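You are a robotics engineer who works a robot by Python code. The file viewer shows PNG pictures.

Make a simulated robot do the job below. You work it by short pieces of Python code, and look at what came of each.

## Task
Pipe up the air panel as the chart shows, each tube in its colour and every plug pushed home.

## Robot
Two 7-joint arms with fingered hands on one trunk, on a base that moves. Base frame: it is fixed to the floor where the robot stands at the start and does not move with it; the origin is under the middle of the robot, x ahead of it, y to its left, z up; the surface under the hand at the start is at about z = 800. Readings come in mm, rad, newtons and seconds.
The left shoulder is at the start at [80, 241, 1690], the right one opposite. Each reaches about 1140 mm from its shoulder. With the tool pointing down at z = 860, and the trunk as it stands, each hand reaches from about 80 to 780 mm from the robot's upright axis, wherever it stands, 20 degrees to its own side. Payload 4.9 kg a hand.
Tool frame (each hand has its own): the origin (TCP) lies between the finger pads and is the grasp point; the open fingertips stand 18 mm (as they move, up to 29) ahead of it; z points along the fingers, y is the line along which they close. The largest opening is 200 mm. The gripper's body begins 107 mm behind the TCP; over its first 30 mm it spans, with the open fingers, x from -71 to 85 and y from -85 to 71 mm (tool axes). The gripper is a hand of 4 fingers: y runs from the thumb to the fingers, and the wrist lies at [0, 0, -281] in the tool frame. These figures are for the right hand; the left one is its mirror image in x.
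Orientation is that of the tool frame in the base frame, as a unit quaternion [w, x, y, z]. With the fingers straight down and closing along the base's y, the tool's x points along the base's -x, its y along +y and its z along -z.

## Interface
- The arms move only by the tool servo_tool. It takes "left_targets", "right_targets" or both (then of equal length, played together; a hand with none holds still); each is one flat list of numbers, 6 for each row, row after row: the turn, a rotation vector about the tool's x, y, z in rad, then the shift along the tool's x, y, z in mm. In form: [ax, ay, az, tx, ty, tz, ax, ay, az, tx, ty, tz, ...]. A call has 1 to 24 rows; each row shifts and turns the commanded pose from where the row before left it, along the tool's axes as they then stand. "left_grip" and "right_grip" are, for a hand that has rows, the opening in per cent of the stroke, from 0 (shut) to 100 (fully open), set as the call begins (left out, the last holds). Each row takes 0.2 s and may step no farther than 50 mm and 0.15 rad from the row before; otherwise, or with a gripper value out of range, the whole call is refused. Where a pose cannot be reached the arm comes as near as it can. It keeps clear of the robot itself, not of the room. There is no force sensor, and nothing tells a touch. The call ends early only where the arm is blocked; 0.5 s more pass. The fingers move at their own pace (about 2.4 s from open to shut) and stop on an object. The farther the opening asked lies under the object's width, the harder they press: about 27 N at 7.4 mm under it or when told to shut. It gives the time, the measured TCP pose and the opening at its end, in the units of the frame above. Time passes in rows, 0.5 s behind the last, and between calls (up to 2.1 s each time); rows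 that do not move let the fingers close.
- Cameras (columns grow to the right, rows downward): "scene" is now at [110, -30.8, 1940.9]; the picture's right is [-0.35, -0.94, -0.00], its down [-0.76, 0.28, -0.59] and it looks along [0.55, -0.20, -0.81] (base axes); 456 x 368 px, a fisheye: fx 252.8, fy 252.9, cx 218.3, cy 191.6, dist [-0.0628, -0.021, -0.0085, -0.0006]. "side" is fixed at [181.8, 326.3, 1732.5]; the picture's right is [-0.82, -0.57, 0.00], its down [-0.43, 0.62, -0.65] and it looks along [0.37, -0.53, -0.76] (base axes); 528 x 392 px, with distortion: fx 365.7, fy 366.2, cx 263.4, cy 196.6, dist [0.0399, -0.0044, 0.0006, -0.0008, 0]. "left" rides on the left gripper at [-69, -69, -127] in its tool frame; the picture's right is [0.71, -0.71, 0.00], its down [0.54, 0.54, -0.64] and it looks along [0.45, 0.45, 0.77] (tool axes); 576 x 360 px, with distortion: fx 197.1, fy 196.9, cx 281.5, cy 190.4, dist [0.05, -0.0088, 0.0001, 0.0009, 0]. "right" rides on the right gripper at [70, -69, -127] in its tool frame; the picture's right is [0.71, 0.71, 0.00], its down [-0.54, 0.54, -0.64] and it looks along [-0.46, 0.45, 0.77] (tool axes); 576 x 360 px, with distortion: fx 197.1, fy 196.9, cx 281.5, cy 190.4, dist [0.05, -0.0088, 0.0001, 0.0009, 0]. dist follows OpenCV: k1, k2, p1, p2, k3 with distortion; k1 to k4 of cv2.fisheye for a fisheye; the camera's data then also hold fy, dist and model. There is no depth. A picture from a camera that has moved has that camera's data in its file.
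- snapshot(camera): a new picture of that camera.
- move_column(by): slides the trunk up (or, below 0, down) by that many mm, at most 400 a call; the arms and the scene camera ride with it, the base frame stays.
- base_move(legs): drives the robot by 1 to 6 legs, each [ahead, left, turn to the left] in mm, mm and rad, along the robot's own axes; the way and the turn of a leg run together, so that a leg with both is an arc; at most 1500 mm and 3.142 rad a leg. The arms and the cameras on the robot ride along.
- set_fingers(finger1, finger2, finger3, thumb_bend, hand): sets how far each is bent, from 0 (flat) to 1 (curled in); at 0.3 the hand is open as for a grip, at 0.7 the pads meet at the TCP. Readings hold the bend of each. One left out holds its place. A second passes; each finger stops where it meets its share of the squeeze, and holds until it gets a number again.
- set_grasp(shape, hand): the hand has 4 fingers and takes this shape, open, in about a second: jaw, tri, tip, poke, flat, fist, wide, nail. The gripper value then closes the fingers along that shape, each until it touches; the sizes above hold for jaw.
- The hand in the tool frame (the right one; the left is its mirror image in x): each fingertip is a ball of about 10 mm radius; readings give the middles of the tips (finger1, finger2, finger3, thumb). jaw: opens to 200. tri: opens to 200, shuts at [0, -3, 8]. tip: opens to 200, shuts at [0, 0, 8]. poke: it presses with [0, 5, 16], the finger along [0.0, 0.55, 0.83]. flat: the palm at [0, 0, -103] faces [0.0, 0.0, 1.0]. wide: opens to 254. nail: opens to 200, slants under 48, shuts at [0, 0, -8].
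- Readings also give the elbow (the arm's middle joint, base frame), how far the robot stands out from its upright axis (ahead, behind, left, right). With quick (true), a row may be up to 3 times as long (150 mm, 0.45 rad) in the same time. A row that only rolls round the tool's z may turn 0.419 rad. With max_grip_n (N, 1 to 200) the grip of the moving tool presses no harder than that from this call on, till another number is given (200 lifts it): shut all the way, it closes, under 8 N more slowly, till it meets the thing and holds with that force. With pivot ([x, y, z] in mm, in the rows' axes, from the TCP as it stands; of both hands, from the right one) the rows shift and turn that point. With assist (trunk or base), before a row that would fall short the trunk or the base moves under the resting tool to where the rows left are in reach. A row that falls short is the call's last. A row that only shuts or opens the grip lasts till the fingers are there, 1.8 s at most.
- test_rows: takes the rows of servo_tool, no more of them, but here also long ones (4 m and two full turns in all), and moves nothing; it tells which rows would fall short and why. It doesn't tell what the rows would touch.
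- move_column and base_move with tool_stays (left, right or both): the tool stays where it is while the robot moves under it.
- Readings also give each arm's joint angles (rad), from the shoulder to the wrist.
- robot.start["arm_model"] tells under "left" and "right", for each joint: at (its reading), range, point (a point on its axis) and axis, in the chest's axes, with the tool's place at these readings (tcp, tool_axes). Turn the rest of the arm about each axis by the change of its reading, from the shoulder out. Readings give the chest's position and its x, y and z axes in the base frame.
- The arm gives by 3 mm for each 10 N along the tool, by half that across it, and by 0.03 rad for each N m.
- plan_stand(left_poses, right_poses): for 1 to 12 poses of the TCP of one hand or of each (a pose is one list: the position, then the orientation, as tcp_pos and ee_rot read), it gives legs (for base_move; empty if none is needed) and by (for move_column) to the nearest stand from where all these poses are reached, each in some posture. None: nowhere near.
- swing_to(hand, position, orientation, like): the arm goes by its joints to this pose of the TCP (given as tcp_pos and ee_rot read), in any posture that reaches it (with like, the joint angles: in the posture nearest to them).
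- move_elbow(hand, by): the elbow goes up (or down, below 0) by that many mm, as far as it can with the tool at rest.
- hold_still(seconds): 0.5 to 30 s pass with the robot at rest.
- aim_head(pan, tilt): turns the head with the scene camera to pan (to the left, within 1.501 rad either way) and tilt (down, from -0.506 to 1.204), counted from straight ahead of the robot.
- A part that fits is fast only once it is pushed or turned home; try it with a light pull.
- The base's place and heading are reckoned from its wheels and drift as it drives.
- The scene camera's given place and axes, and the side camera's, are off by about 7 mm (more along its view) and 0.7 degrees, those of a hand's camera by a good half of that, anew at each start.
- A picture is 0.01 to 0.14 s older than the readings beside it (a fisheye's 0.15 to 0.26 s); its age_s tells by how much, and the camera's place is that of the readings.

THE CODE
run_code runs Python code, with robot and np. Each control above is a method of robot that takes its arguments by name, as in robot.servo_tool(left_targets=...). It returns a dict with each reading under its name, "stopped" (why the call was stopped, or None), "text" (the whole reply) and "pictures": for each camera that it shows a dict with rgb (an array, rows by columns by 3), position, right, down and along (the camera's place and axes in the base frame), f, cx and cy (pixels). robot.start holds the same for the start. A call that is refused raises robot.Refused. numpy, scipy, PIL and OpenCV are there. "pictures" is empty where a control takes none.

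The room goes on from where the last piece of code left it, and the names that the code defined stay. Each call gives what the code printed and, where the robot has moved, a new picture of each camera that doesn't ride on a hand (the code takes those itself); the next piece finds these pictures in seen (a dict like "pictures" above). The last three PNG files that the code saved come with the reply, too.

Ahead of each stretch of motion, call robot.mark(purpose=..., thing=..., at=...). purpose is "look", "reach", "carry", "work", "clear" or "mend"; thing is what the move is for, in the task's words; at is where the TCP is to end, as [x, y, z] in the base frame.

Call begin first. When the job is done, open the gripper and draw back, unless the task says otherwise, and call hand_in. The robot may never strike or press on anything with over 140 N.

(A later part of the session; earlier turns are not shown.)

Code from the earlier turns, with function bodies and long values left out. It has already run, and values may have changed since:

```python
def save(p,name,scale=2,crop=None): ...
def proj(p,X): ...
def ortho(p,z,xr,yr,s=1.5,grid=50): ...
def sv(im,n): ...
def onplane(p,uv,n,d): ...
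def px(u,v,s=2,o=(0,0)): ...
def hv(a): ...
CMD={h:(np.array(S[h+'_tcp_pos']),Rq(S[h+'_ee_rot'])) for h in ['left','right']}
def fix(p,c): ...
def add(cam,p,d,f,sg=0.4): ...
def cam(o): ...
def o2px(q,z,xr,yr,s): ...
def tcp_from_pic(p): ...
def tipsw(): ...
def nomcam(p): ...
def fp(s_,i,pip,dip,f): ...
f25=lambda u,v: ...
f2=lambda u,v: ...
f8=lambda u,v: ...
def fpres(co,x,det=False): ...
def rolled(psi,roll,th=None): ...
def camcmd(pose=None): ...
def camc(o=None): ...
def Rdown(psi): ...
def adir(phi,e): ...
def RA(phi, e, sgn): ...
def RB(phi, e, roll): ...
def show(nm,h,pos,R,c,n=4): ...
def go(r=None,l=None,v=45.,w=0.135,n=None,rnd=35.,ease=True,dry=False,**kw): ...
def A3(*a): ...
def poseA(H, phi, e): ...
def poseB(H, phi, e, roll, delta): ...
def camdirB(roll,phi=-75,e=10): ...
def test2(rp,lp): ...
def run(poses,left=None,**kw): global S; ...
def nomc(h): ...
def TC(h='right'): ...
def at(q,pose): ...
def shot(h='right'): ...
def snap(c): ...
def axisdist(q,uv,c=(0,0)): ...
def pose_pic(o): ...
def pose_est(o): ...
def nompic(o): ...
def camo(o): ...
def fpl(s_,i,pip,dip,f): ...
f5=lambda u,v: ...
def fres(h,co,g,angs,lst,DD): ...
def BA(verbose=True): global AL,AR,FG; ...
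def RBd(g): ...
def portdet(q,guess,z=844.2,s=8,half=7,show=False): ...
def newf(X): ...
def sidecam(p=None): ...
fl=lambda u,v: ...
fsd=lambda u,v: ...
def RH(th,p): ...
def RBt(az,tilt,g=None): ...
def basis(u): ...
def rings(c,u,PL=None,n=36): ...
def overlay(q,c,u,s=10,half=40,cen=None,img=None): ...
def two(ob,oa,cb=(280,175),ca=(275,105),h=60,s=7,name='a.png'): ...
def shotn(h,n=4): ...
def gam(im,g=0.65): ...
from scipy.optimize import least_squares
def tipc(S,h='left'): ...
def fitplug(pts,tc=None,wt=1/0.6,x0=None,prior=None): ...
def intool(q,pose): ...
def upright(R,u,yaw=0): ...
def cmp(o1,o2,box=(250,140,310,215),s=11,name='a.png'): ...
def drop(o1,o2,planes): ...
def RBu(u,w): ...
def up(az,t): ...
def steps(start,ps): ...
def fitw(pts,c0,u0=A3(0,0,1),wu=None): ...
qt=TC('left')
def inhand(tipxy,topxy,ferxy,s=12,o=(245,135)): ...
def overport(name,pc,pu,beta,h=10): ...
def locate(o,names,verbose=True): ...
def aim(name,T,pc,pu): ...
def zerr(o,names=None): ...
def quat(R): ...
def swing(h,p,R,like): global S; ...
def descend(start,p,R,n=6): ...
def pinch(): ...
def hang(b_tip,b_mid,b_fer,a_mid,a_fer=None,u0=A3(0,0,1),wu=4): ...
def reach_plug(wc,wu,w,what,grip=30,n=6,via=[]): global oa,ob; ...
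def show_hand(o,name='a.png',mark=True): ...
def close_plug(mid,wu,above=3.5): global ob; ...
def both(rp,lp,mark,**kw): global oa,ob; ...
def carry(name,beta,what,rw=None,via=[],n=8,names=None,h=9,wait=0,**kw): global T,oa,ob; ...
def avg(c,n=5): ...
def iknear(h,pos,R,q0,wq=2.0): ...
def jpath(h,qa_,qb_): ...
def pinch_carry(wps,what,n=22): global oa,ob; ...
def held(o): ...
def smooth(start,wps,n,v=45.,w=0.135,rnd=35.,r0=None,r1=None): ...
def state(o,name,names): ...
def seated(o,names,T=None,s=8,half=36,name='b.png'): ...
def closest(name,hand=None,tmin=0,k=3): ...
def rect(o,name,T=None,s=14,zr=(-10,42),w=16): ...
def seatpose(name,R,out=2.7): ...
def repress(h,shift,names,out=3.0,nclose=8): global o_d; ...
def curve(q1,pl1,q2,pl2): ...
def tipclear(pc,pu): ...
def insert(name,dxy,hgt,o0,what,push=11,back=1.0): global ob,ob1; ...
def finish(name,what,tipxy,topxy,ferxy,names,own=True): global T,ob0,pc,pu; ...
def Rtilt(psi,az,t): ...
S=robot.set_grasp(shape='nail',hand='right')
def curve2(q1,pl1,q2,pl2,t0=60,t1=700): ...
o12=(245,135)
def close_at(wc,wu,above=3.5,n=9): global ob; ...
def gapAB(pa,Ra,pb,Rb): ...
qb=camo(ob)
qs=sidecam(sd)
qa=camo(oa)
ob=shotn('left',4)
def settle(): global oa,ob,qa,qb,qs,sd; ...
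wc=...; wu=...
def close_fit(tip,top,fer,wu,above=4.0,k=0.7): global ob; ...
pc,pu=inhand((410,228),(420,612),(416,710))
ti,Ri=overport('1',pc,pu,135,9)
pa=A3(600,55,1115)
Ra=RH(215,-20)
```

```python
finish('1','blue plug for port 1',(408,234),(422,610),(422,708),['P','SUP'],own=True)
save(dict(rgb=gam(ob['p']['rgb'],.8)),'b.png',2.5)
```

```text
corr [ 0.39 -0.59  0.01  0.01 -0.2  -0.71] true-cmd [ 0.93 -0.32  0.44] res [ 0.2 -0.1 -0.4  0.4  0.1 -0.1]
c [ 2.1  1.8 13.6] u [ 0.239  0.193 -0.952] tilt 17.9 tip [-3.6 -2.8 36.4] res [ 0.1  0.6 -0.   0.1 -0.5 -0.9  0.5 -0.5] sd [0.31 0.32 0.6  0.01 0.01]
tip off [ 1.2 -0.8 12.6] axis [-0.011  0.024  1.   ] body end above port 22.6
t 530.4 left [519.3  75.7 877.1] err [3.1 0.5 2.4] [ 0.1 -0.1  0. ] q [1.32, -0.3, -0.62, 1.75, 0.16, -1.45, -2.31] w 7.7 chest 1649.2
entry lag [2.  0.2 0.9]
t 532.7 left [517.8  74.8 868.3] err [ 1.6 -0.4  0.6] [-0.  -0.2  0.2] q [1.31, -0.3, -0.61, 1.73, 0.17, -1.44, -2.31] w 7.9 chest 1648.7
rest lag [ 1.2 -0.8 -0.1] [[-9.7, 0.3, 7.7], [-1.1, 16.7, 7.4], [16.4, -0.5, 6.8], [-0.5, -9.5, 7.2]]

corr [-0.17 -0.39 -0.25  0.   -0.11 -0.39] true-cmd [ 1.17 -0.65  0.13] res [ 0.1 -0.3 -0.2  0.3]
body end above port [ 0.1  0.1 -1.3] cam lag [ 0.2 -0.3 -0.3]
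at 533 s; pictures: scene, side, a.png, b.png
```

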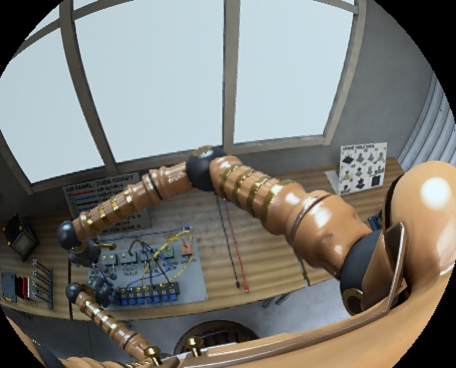

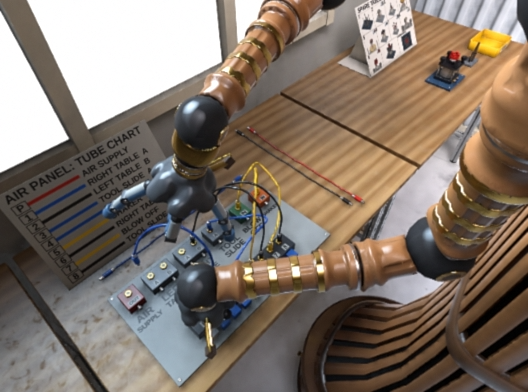

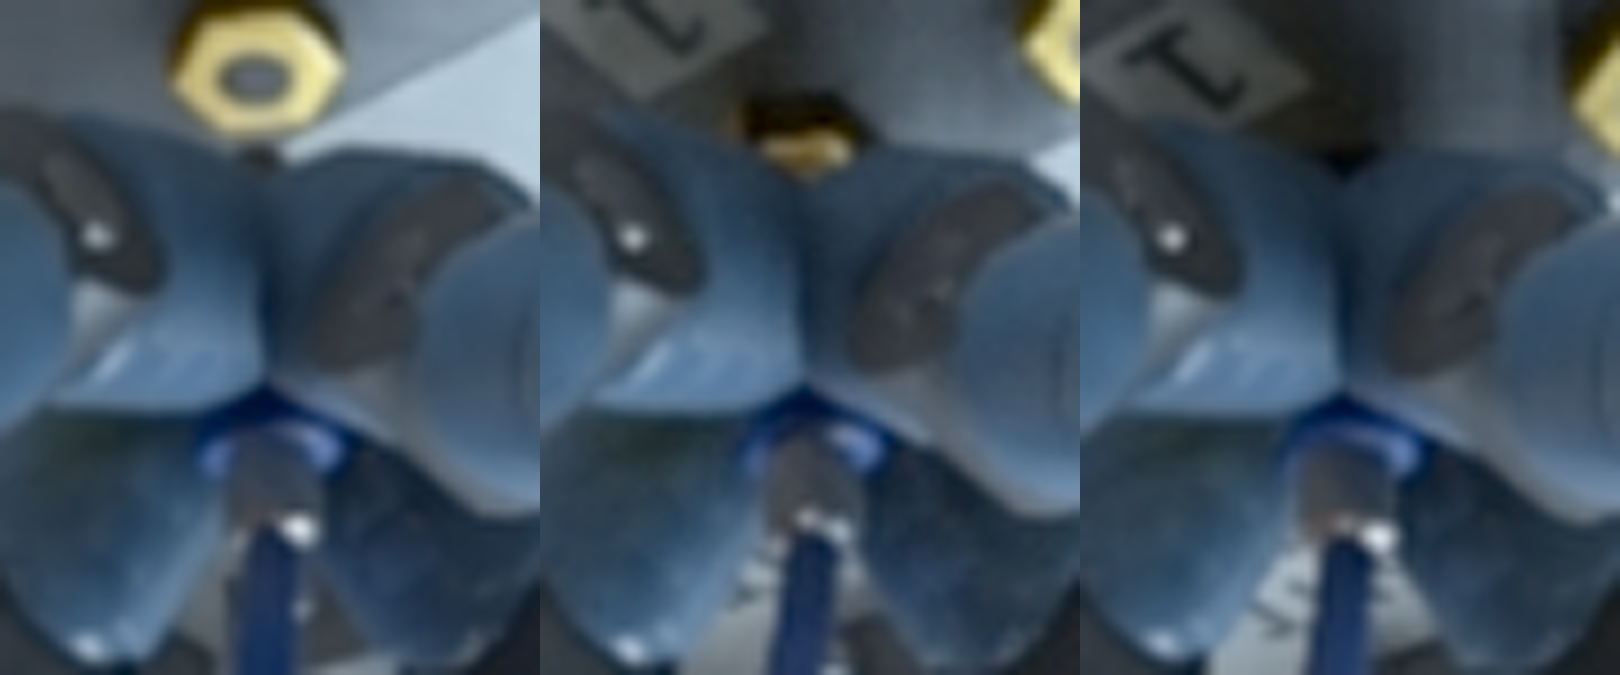

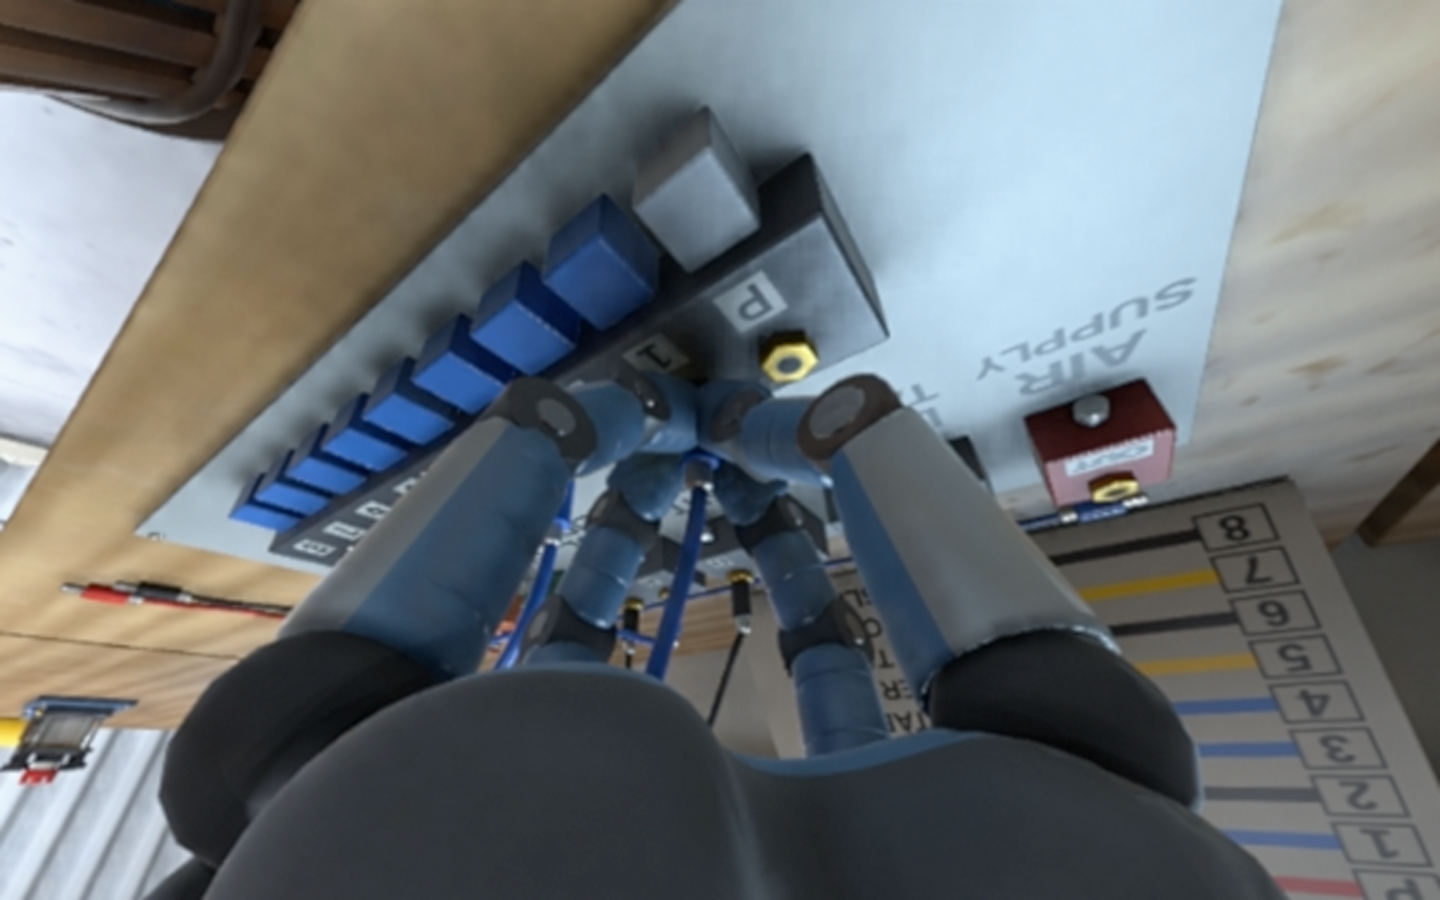

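```python
t0,R0=CMD['left']
Rw=RBu(A3(0,0,1),up(72,30))
lp=[(t0,R0)]*2+smooth(CMD['left'],[(t0+A3(0,0,28)+10*hv(135),R0),(A3(495,145,940),RBu(A3(0,0,1),up(128,25))),(A3(580,210,985),RBu(A3(0,0,1),up(102,29))),(A3(693,183,988),Rw)],16,r0=4,r1=5,rnd=20)
rp=smooth(CMD['right'],[(A3(592,10,1100),RH(228,-18))],12)
ok=both(rp,lp,('reach','blue plug for RIGHT TABLE A',A3(667,93,945)),left_grip=28)
settle()
```

```text
R (np.float64(7.8), np.float64(0.037))
L (np.float64(34.9), np.float64(0.114))
t 537.9 right [ 590.2    9.7 1098.4] err [-1.8 -0.3 -1.6] [-0.3  0.1  0.2] q [-0.01, 1.17, -1.8, 1.6, 0.9, -1.18, -0.64] w 0.0 chest 1649.3
t 537.9 left [693.7 182.7 989.3] err [ 0.7 -0.3  1.3] [ 0.2 -0.   0.1] q [0.86, 0.65, -0.74, 0.95, 0.86, -1.76, -2.93] w 56.0 chest 1649.3
frames 2
at 538 s; pictures: scene, side, a.png, b.png, c.png
```

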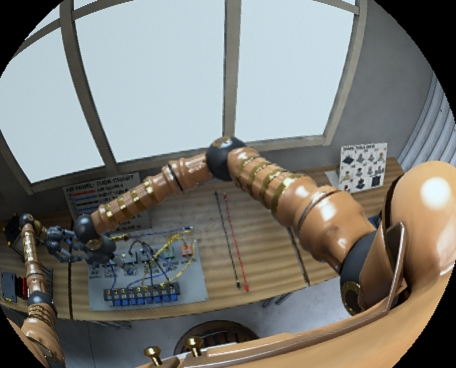

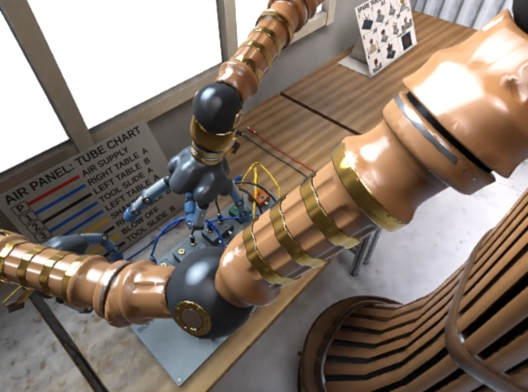

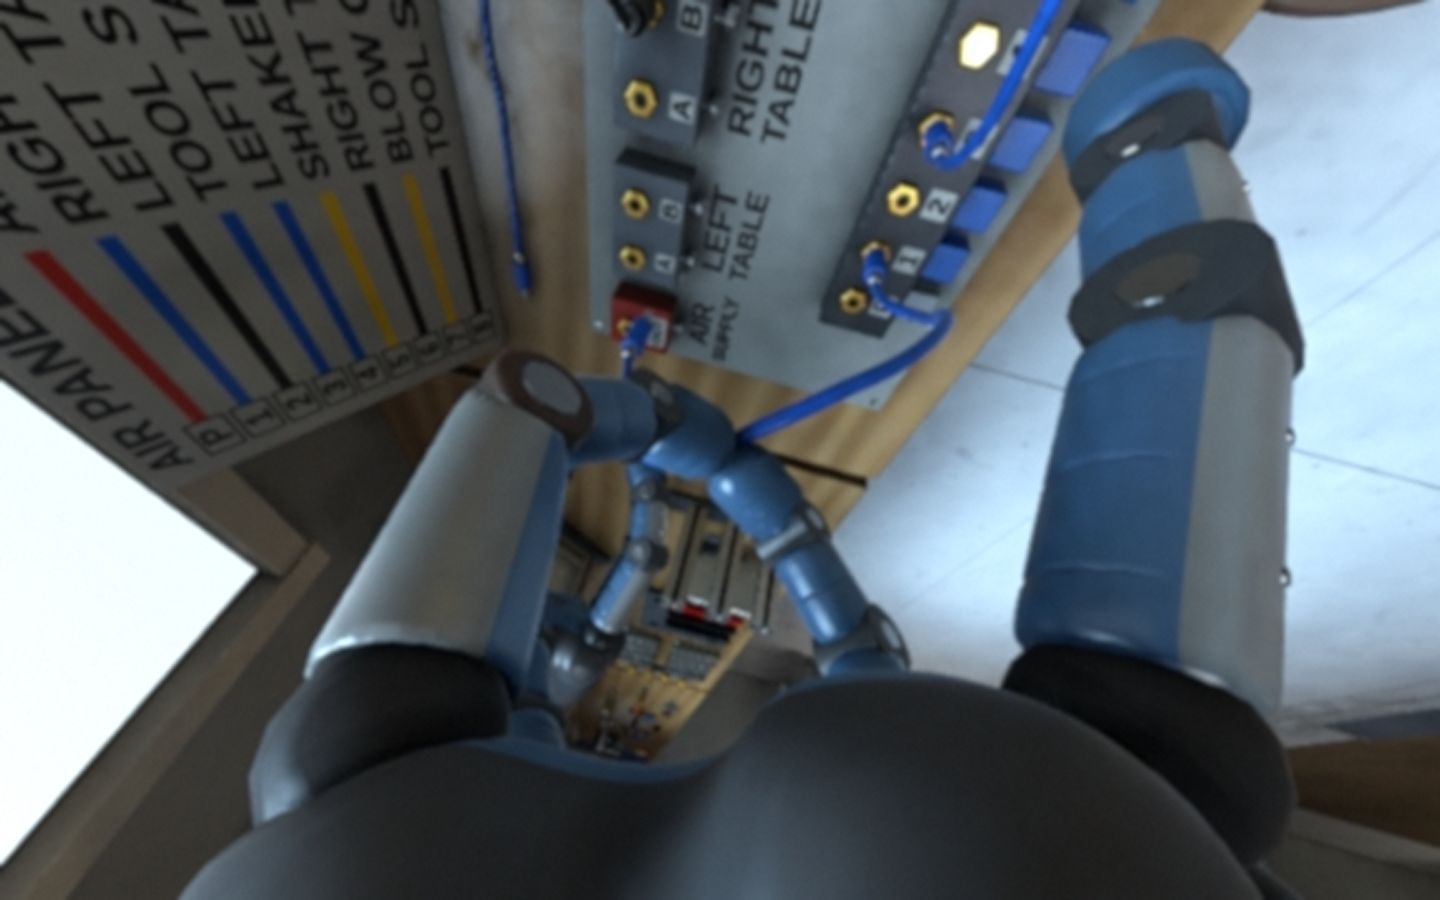

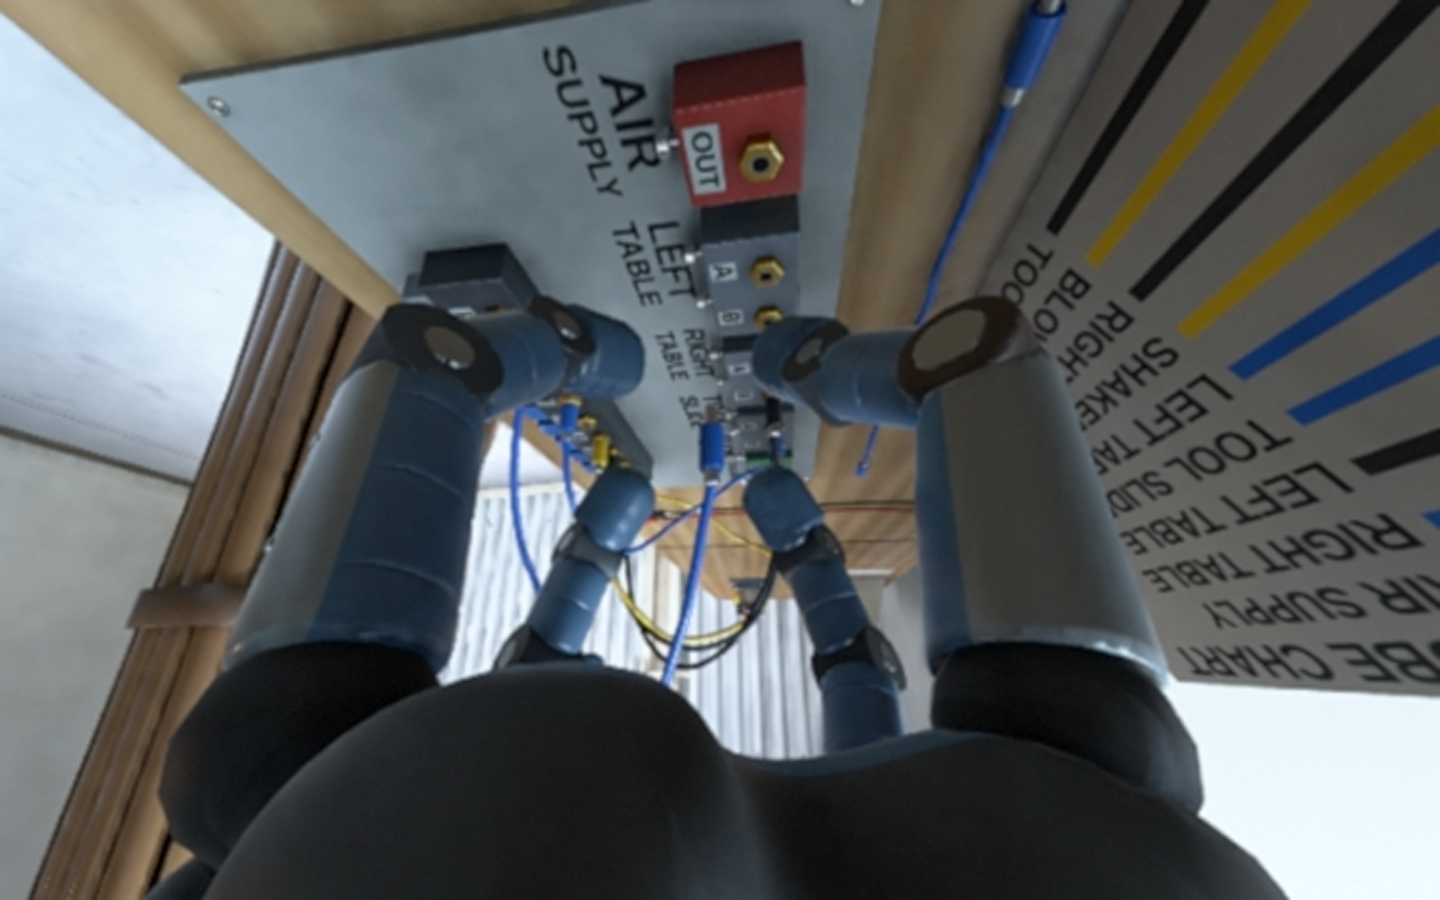

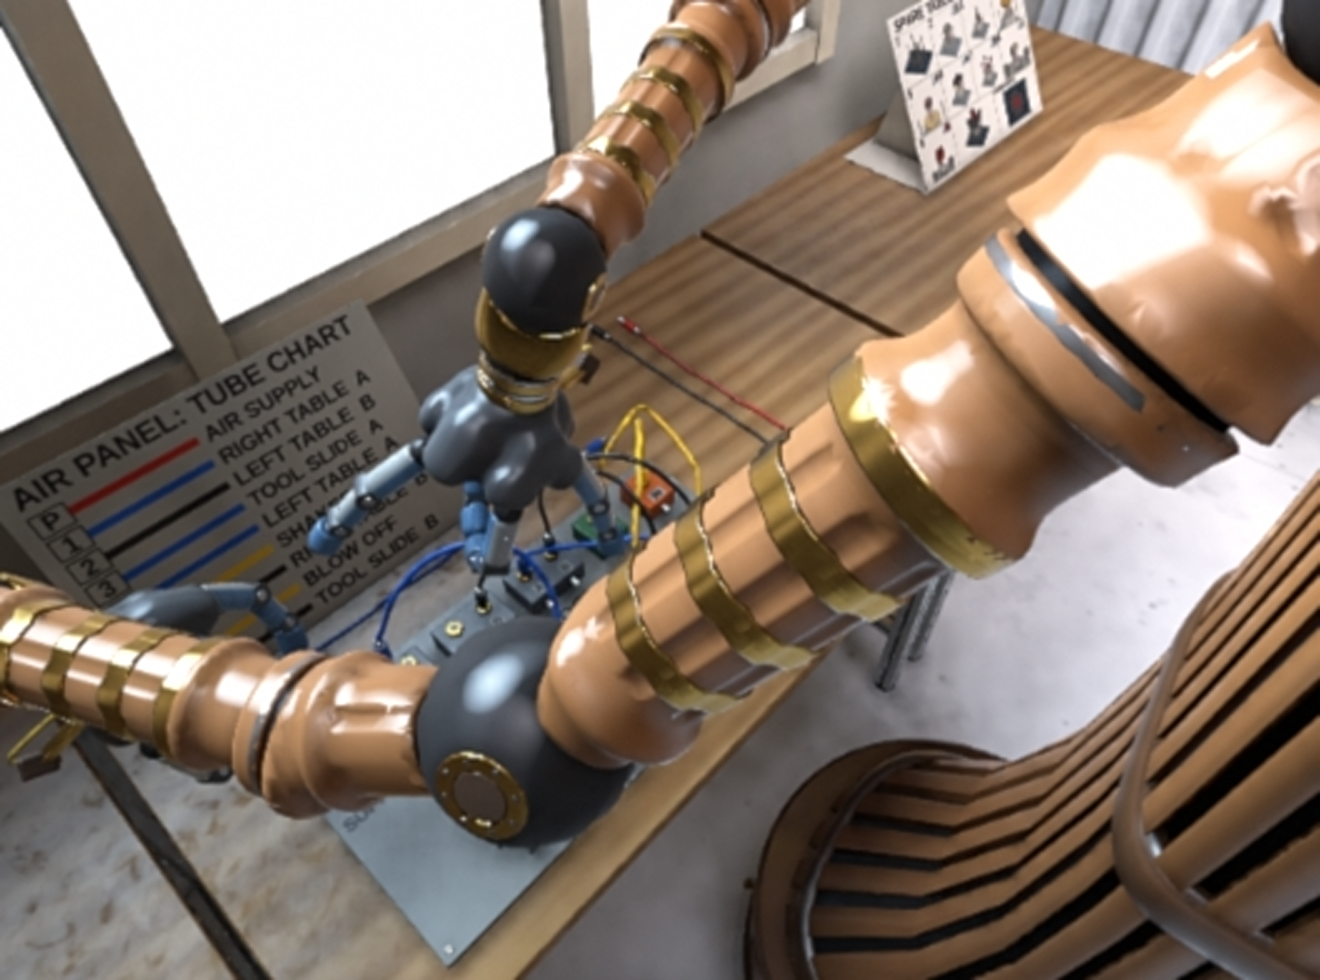

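```python
wc,wu=fitw([(qb,-22.9,f25(712,410),.8),(qb,0,f25(712,445),.5),(qb,22,f25(711,482),.5),(qa,0,f25(638,330),.7),(qa,22,f25(629,354),.7),(qs,22,f25(379,641),1.)],A3(667,93,941),wu=20)
Rg=RBu(wu,up(72,30)); gapAB(*CMD['right'],wc+4*wu-8*Rg[:,2],Rg)
ok=reach_plug(wc,wu,up(72,30),'blue plug for RIGHT TABLE A',grip=28,n=6)
```

```text
c [670.8  89.1 943.6] u [-0.     0.035  0.999] tilt 2.0 az 90.0 res [ 0.5 -0.5  0.5  0.2  1.   0.3  1.8  1.   1.4 -0.2 -0.6 -0.4 -0.   0.7]
f1 s-18 229; f1m s41 208; f3 s174 29; f3m s182 92; tcp s79 97; k2 s122 133; kt s102 144
in-hand tilt 28.1
(np.float64(22.5), np.float64(0.007))
every row is in reach
left fingertips at the last pose, as now bent (base frame): [[656.0, 118.0, 935.0], [640.0, 75.0, 962.0], [690.0, 58.0, 962.0], [706.0, 102.0, 936.0]]
t 540.0 left [675.   92.6 955.2] err [ 2.9 -0.4  0.7] [ 0.2 -0.2  0.1] q [0.84, 0.5, -0.77, 1.12, 0.8, -1.74, -2.85] w 56.0 chest 1650.5
at 540 s; pictures: scene, side, a.png
```

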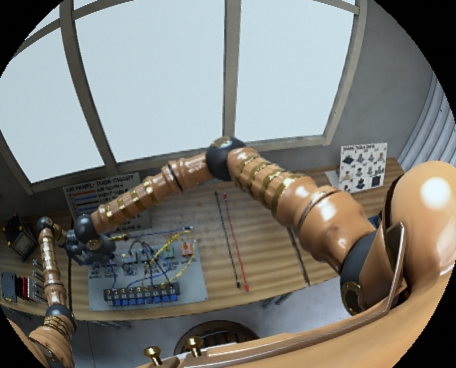

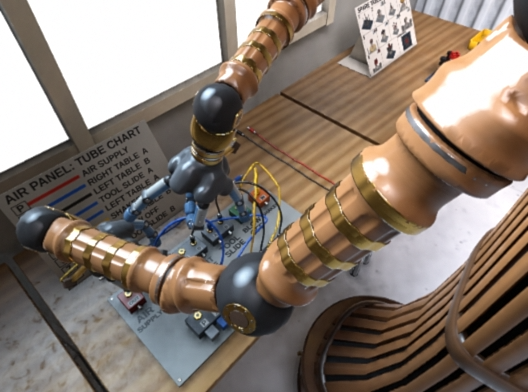

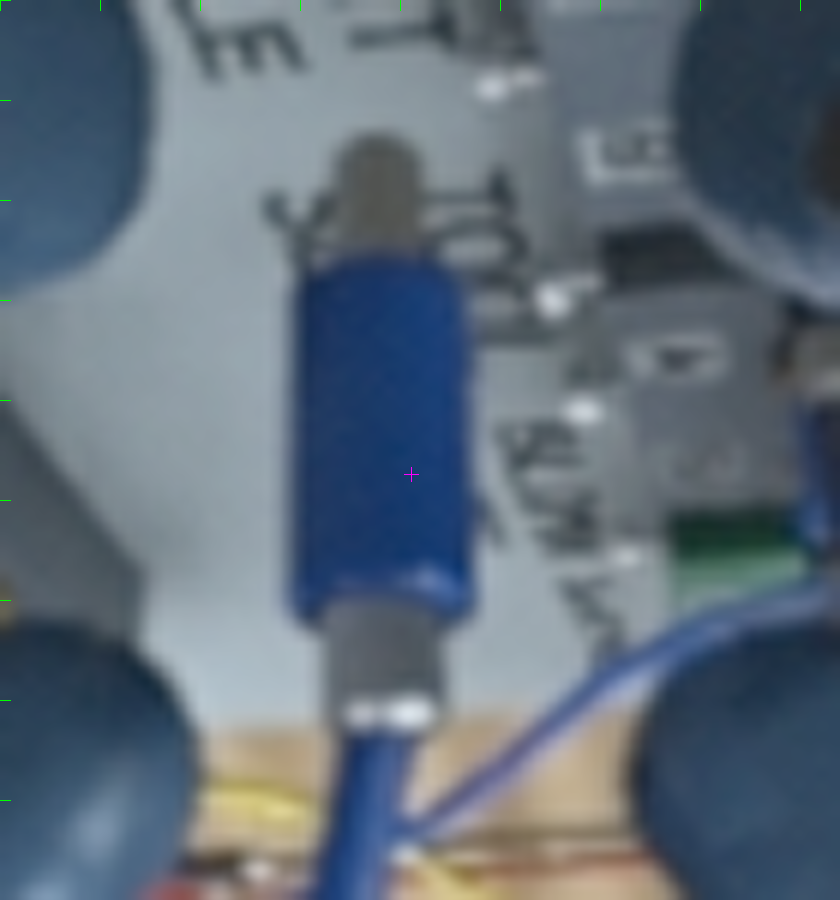

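```python
close_fit((378,160),(383,612),(384,715),wu,4.0,0.4)
```

```text
size [-4.  -1.1  8.2] plane [-2.6  0.3 11.1] shift [-1.8  1.1 -1.6]
t 542.4 left [672.6  94.3 955.9] err [ 2.1 -0.6  0.3] [-0.1 -0.1  0.1] q [0.85, 0.5, -0.77, 1.12, 0.8, -1.74, -2.85] w 7.8 chest 1650.5
[[-14.2, -0.2, 7.8], [-1.3, 14.3, 8.4], [12.4, -0.5, 7.6], [0.5, -13.6, 7.8]]
at 542 s; pictures: scene, side, a.png
```

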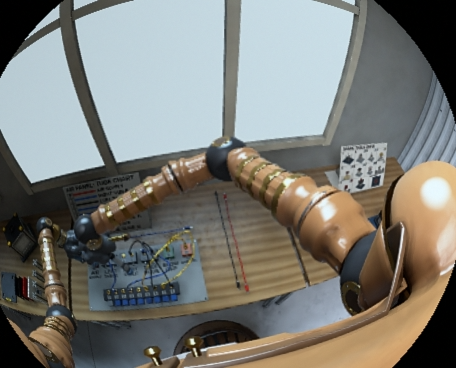

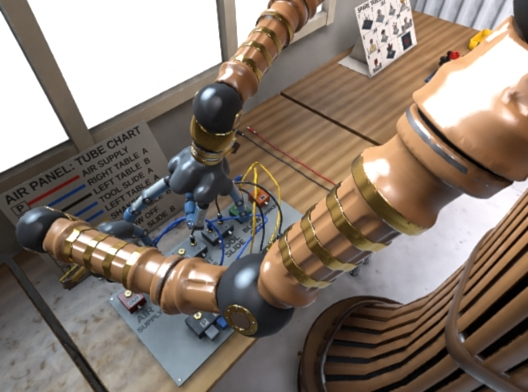

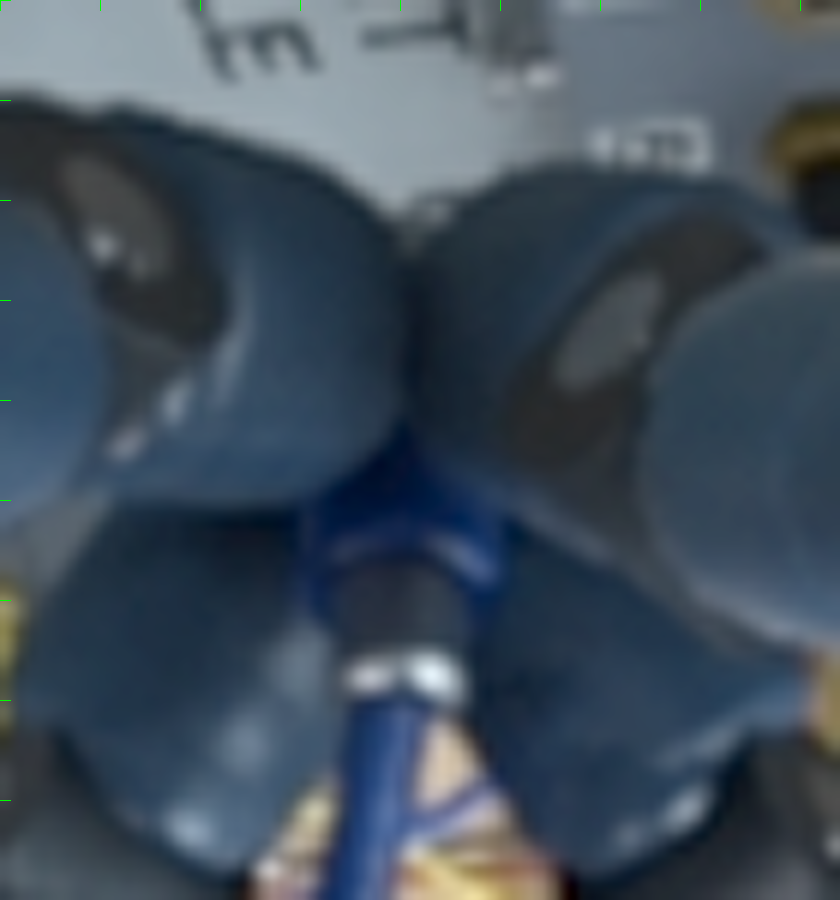

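```python
pc,pu=inhand((405,262),(402,590),(402,688)); tipclear(pc,pu); print(CMD['left'][1]@pu)
wA=[(A3(590,-15,1170),RH(224,-22)),(A3(595,-230,1175),RH(203,-20)),(A3(665,-450,1060),RH(183,-8)),(A3(697,-520,875),Rdown(173))]
rpA=smooth(CMD['right'],wA,21,r0=4,r1=5)
ok=carry('RA',81,'blue plug for RIGHT TABLE A',rw=rpA,via=[(A3(688,15,925),None)],n=11,wait=6,names=['LB','LA','2','P'],right_grip=8,max_grip_n=200)
```

```text
c [-0.8  0.   8.9] u [ 0.109  0.099 -0.989] tilt 8.5 tip [-3.4 -2.4 32.6] res [-0.2 -0.  -0.1 -0.  -0.   0.   0.4 -0.4] sd [0.36 0.38 0.74 0.01 0.01]
tips above body end [12.6 14.8 15.7 12.9] radius [13.5 14.2 13.  13.7] gap to nut [3.2 5.8 6.1 3.6]
[0.11692981 0.34764285 0.93030741]
R (np.float64(45.3), np.float64(0.078))
L (np.float64(16.8), np.float64(0.055))
t 547.6 right [ 696.4 -518.8  875.7] err [-0.6  1.2  0.7] [-0.2  0.   0.2] q [0.78, 0.99, -2.03, 1.26, 1.06, -1.02, -0.68] w 17.4 chest 1649.4
t 547.6 left [693.2  -7.3 889.7] err [ 2.5 -1.2  1.6] [ 0.  -0.2 -0. ] q [0.74, 0.35, -0.91, 1.28, 0.42, -1.49, -2.4] w 7.8 chest 1649.4
[[-14.2, -0.2, 7.8], [-0.1, 14.6, 7.5], [12.4, -0.5, 7.6], [0.5, -13.6, 7.8]]
LB [0.2 0.5] 62; LA [0.2 0.5] 58; 2 [-0.4  0.5] 72; P [ 2.8 -1.6] 27; 
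corr [-0.16 -0.18  1.6   2.96 -0.37 -1.33] true-cmd [ 1.21 -1.17  1.95] res [-0.7  0.2 -1.5  3.1  8.9  1.1 -4.9 -3.3]
at 549 s; pictures: scene, side, a.png, b.png, c.png
```

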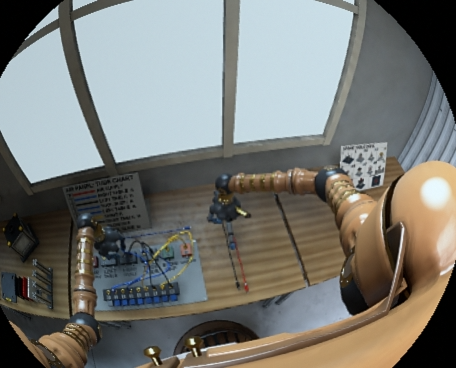

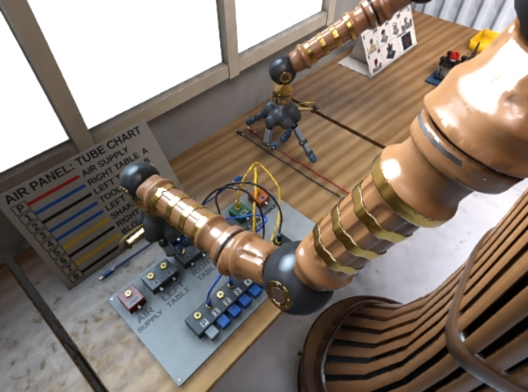

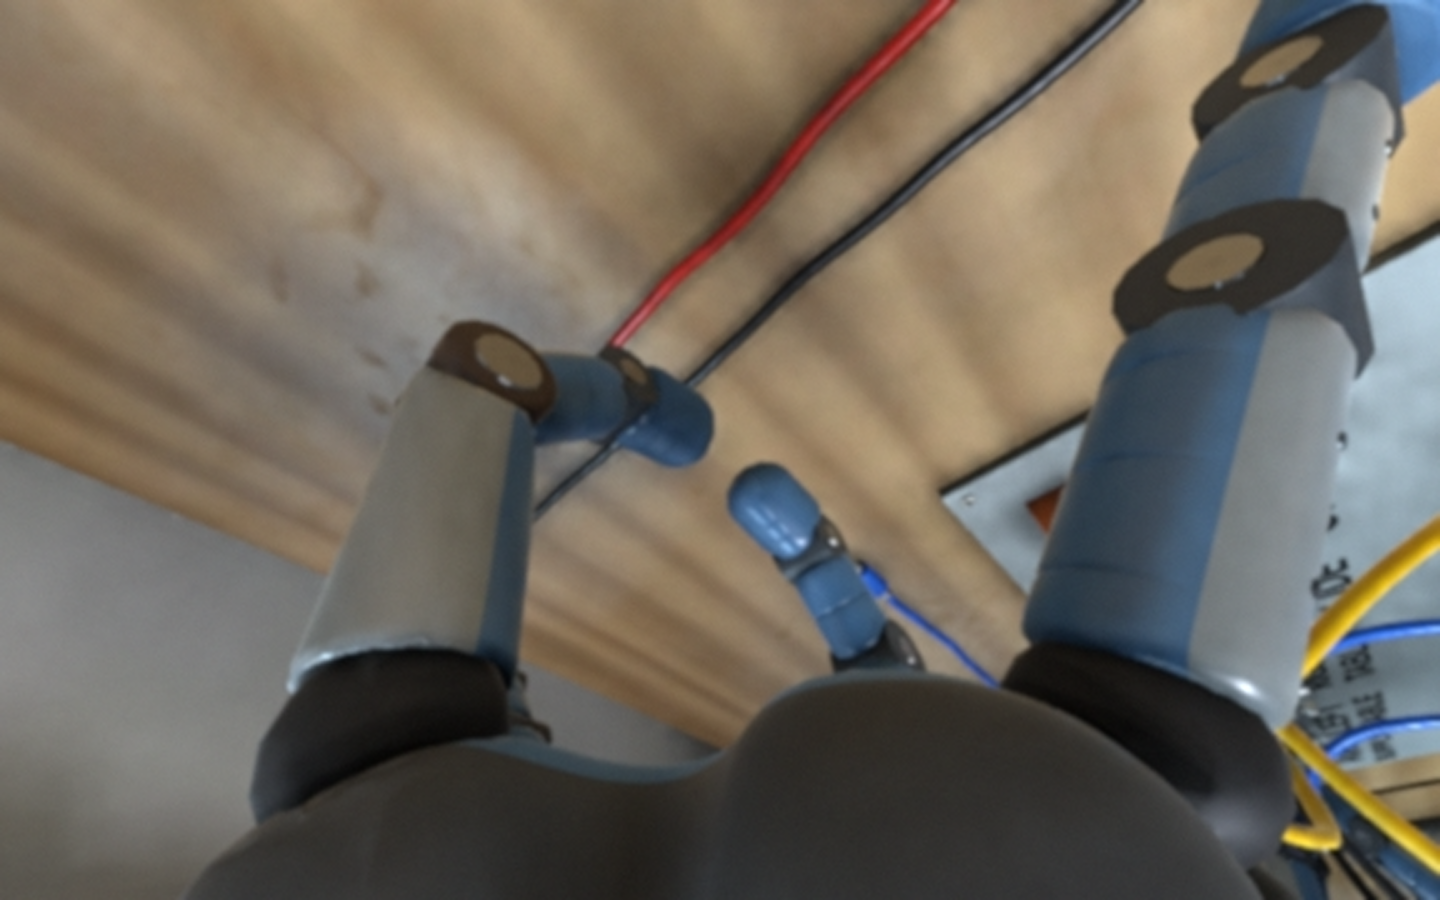

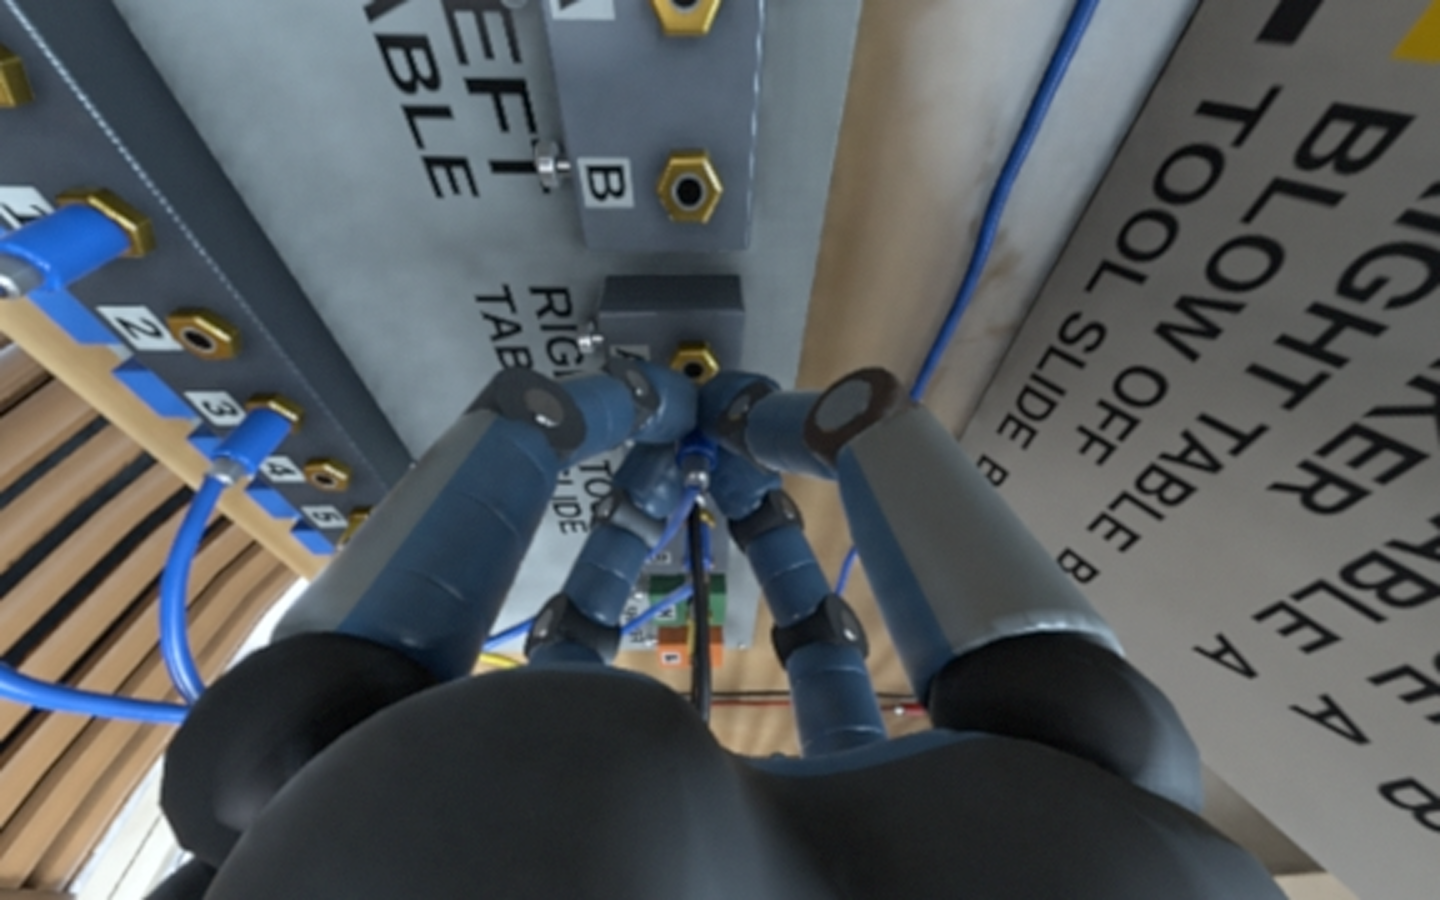

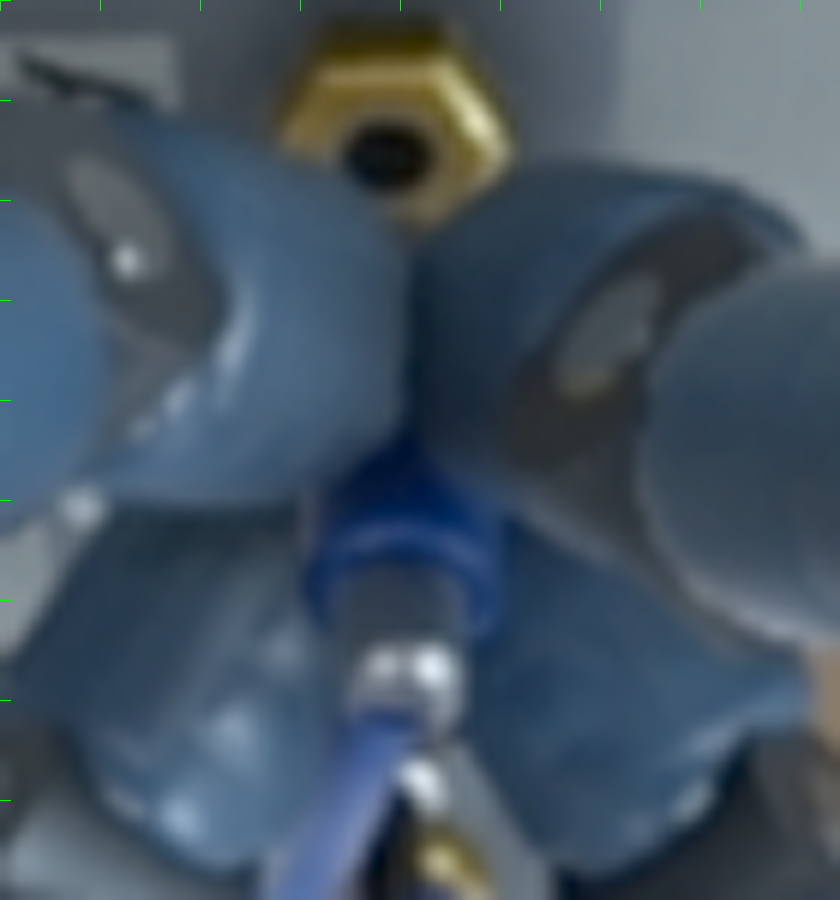

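```python
finish('RA','blue plug for RIGHT TABLE A',(408,272),(404,592),(403,688),['LB','2','4'],own=True)
save(dict(rgb=gam(ob['p']['rgb'],.8)),'b.png',2.5)
oa=shotn('right',3); sv(ortho(camo(oa),804.5,(620,740),(-580,-480),6,10),'c.png')
```

```text
corr [-0.64 -0.79 -0.16 -0.46 -0.4   0.02] true-cmd [ 0.74 -1.78  0.19] res [ 0.7 -1.   0.6 -0.5  0.   0.4 -2.   1.6]
c [-0.5  0.   8.5] u [ 0.09   0.084 -0.992] tilt 7.1 tip [-2.7 -2.  32.3] res [-0.2 -0.  -0.2 -0.  -0.1  0.   0.7 -0.7] sd [0.37 0.39 0.76 0.01 0.01]
tip off [ 1.  -2.5 12.6] axis [-0.004  0.026  1.   ] body end above port 22.6
t 550.7 left [692.6  -6.2 873.3] err [ 2.8 -2.5  1.8] [ 0.   0.  -0.1] q [0.72, 0.36, -0.91, 1.23, 0.43, -1.45, -2.42] w 7.8 chest 1649.3
entry lag [ 0.1 -0.3  0.7]
t 552.8 left [692.4  -6.  865.9] err [ 2.6 -2.3  1.4] [ 0.   0.  -0.1] q [0.72, 0.36, -0.9, 1.21, 0.43, -1.44, -2.42] w 7.9 chest 1649.0
rest lag [ 0.8 -0.5  0.8] [[-14.2, -0.2, 7.8], [-0.1, 14.6, 7.5], [12.4, -0.5, 7.6], [-0.7, -11.6, 7.9]]

corr [-1.16  0.18 -0.71 -0.17 -0.24  0.21] true-cmd [ 1.72 -1.78  0.98] res [-0.7  0.1  0.2 -0.6  0.1  0.4]
body end above port [ 0.9  0.4 -0.2] cam lag [1.  0.  0.8]
at 553 s; pictures: scene, side, a.png, b.png, c.png
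```

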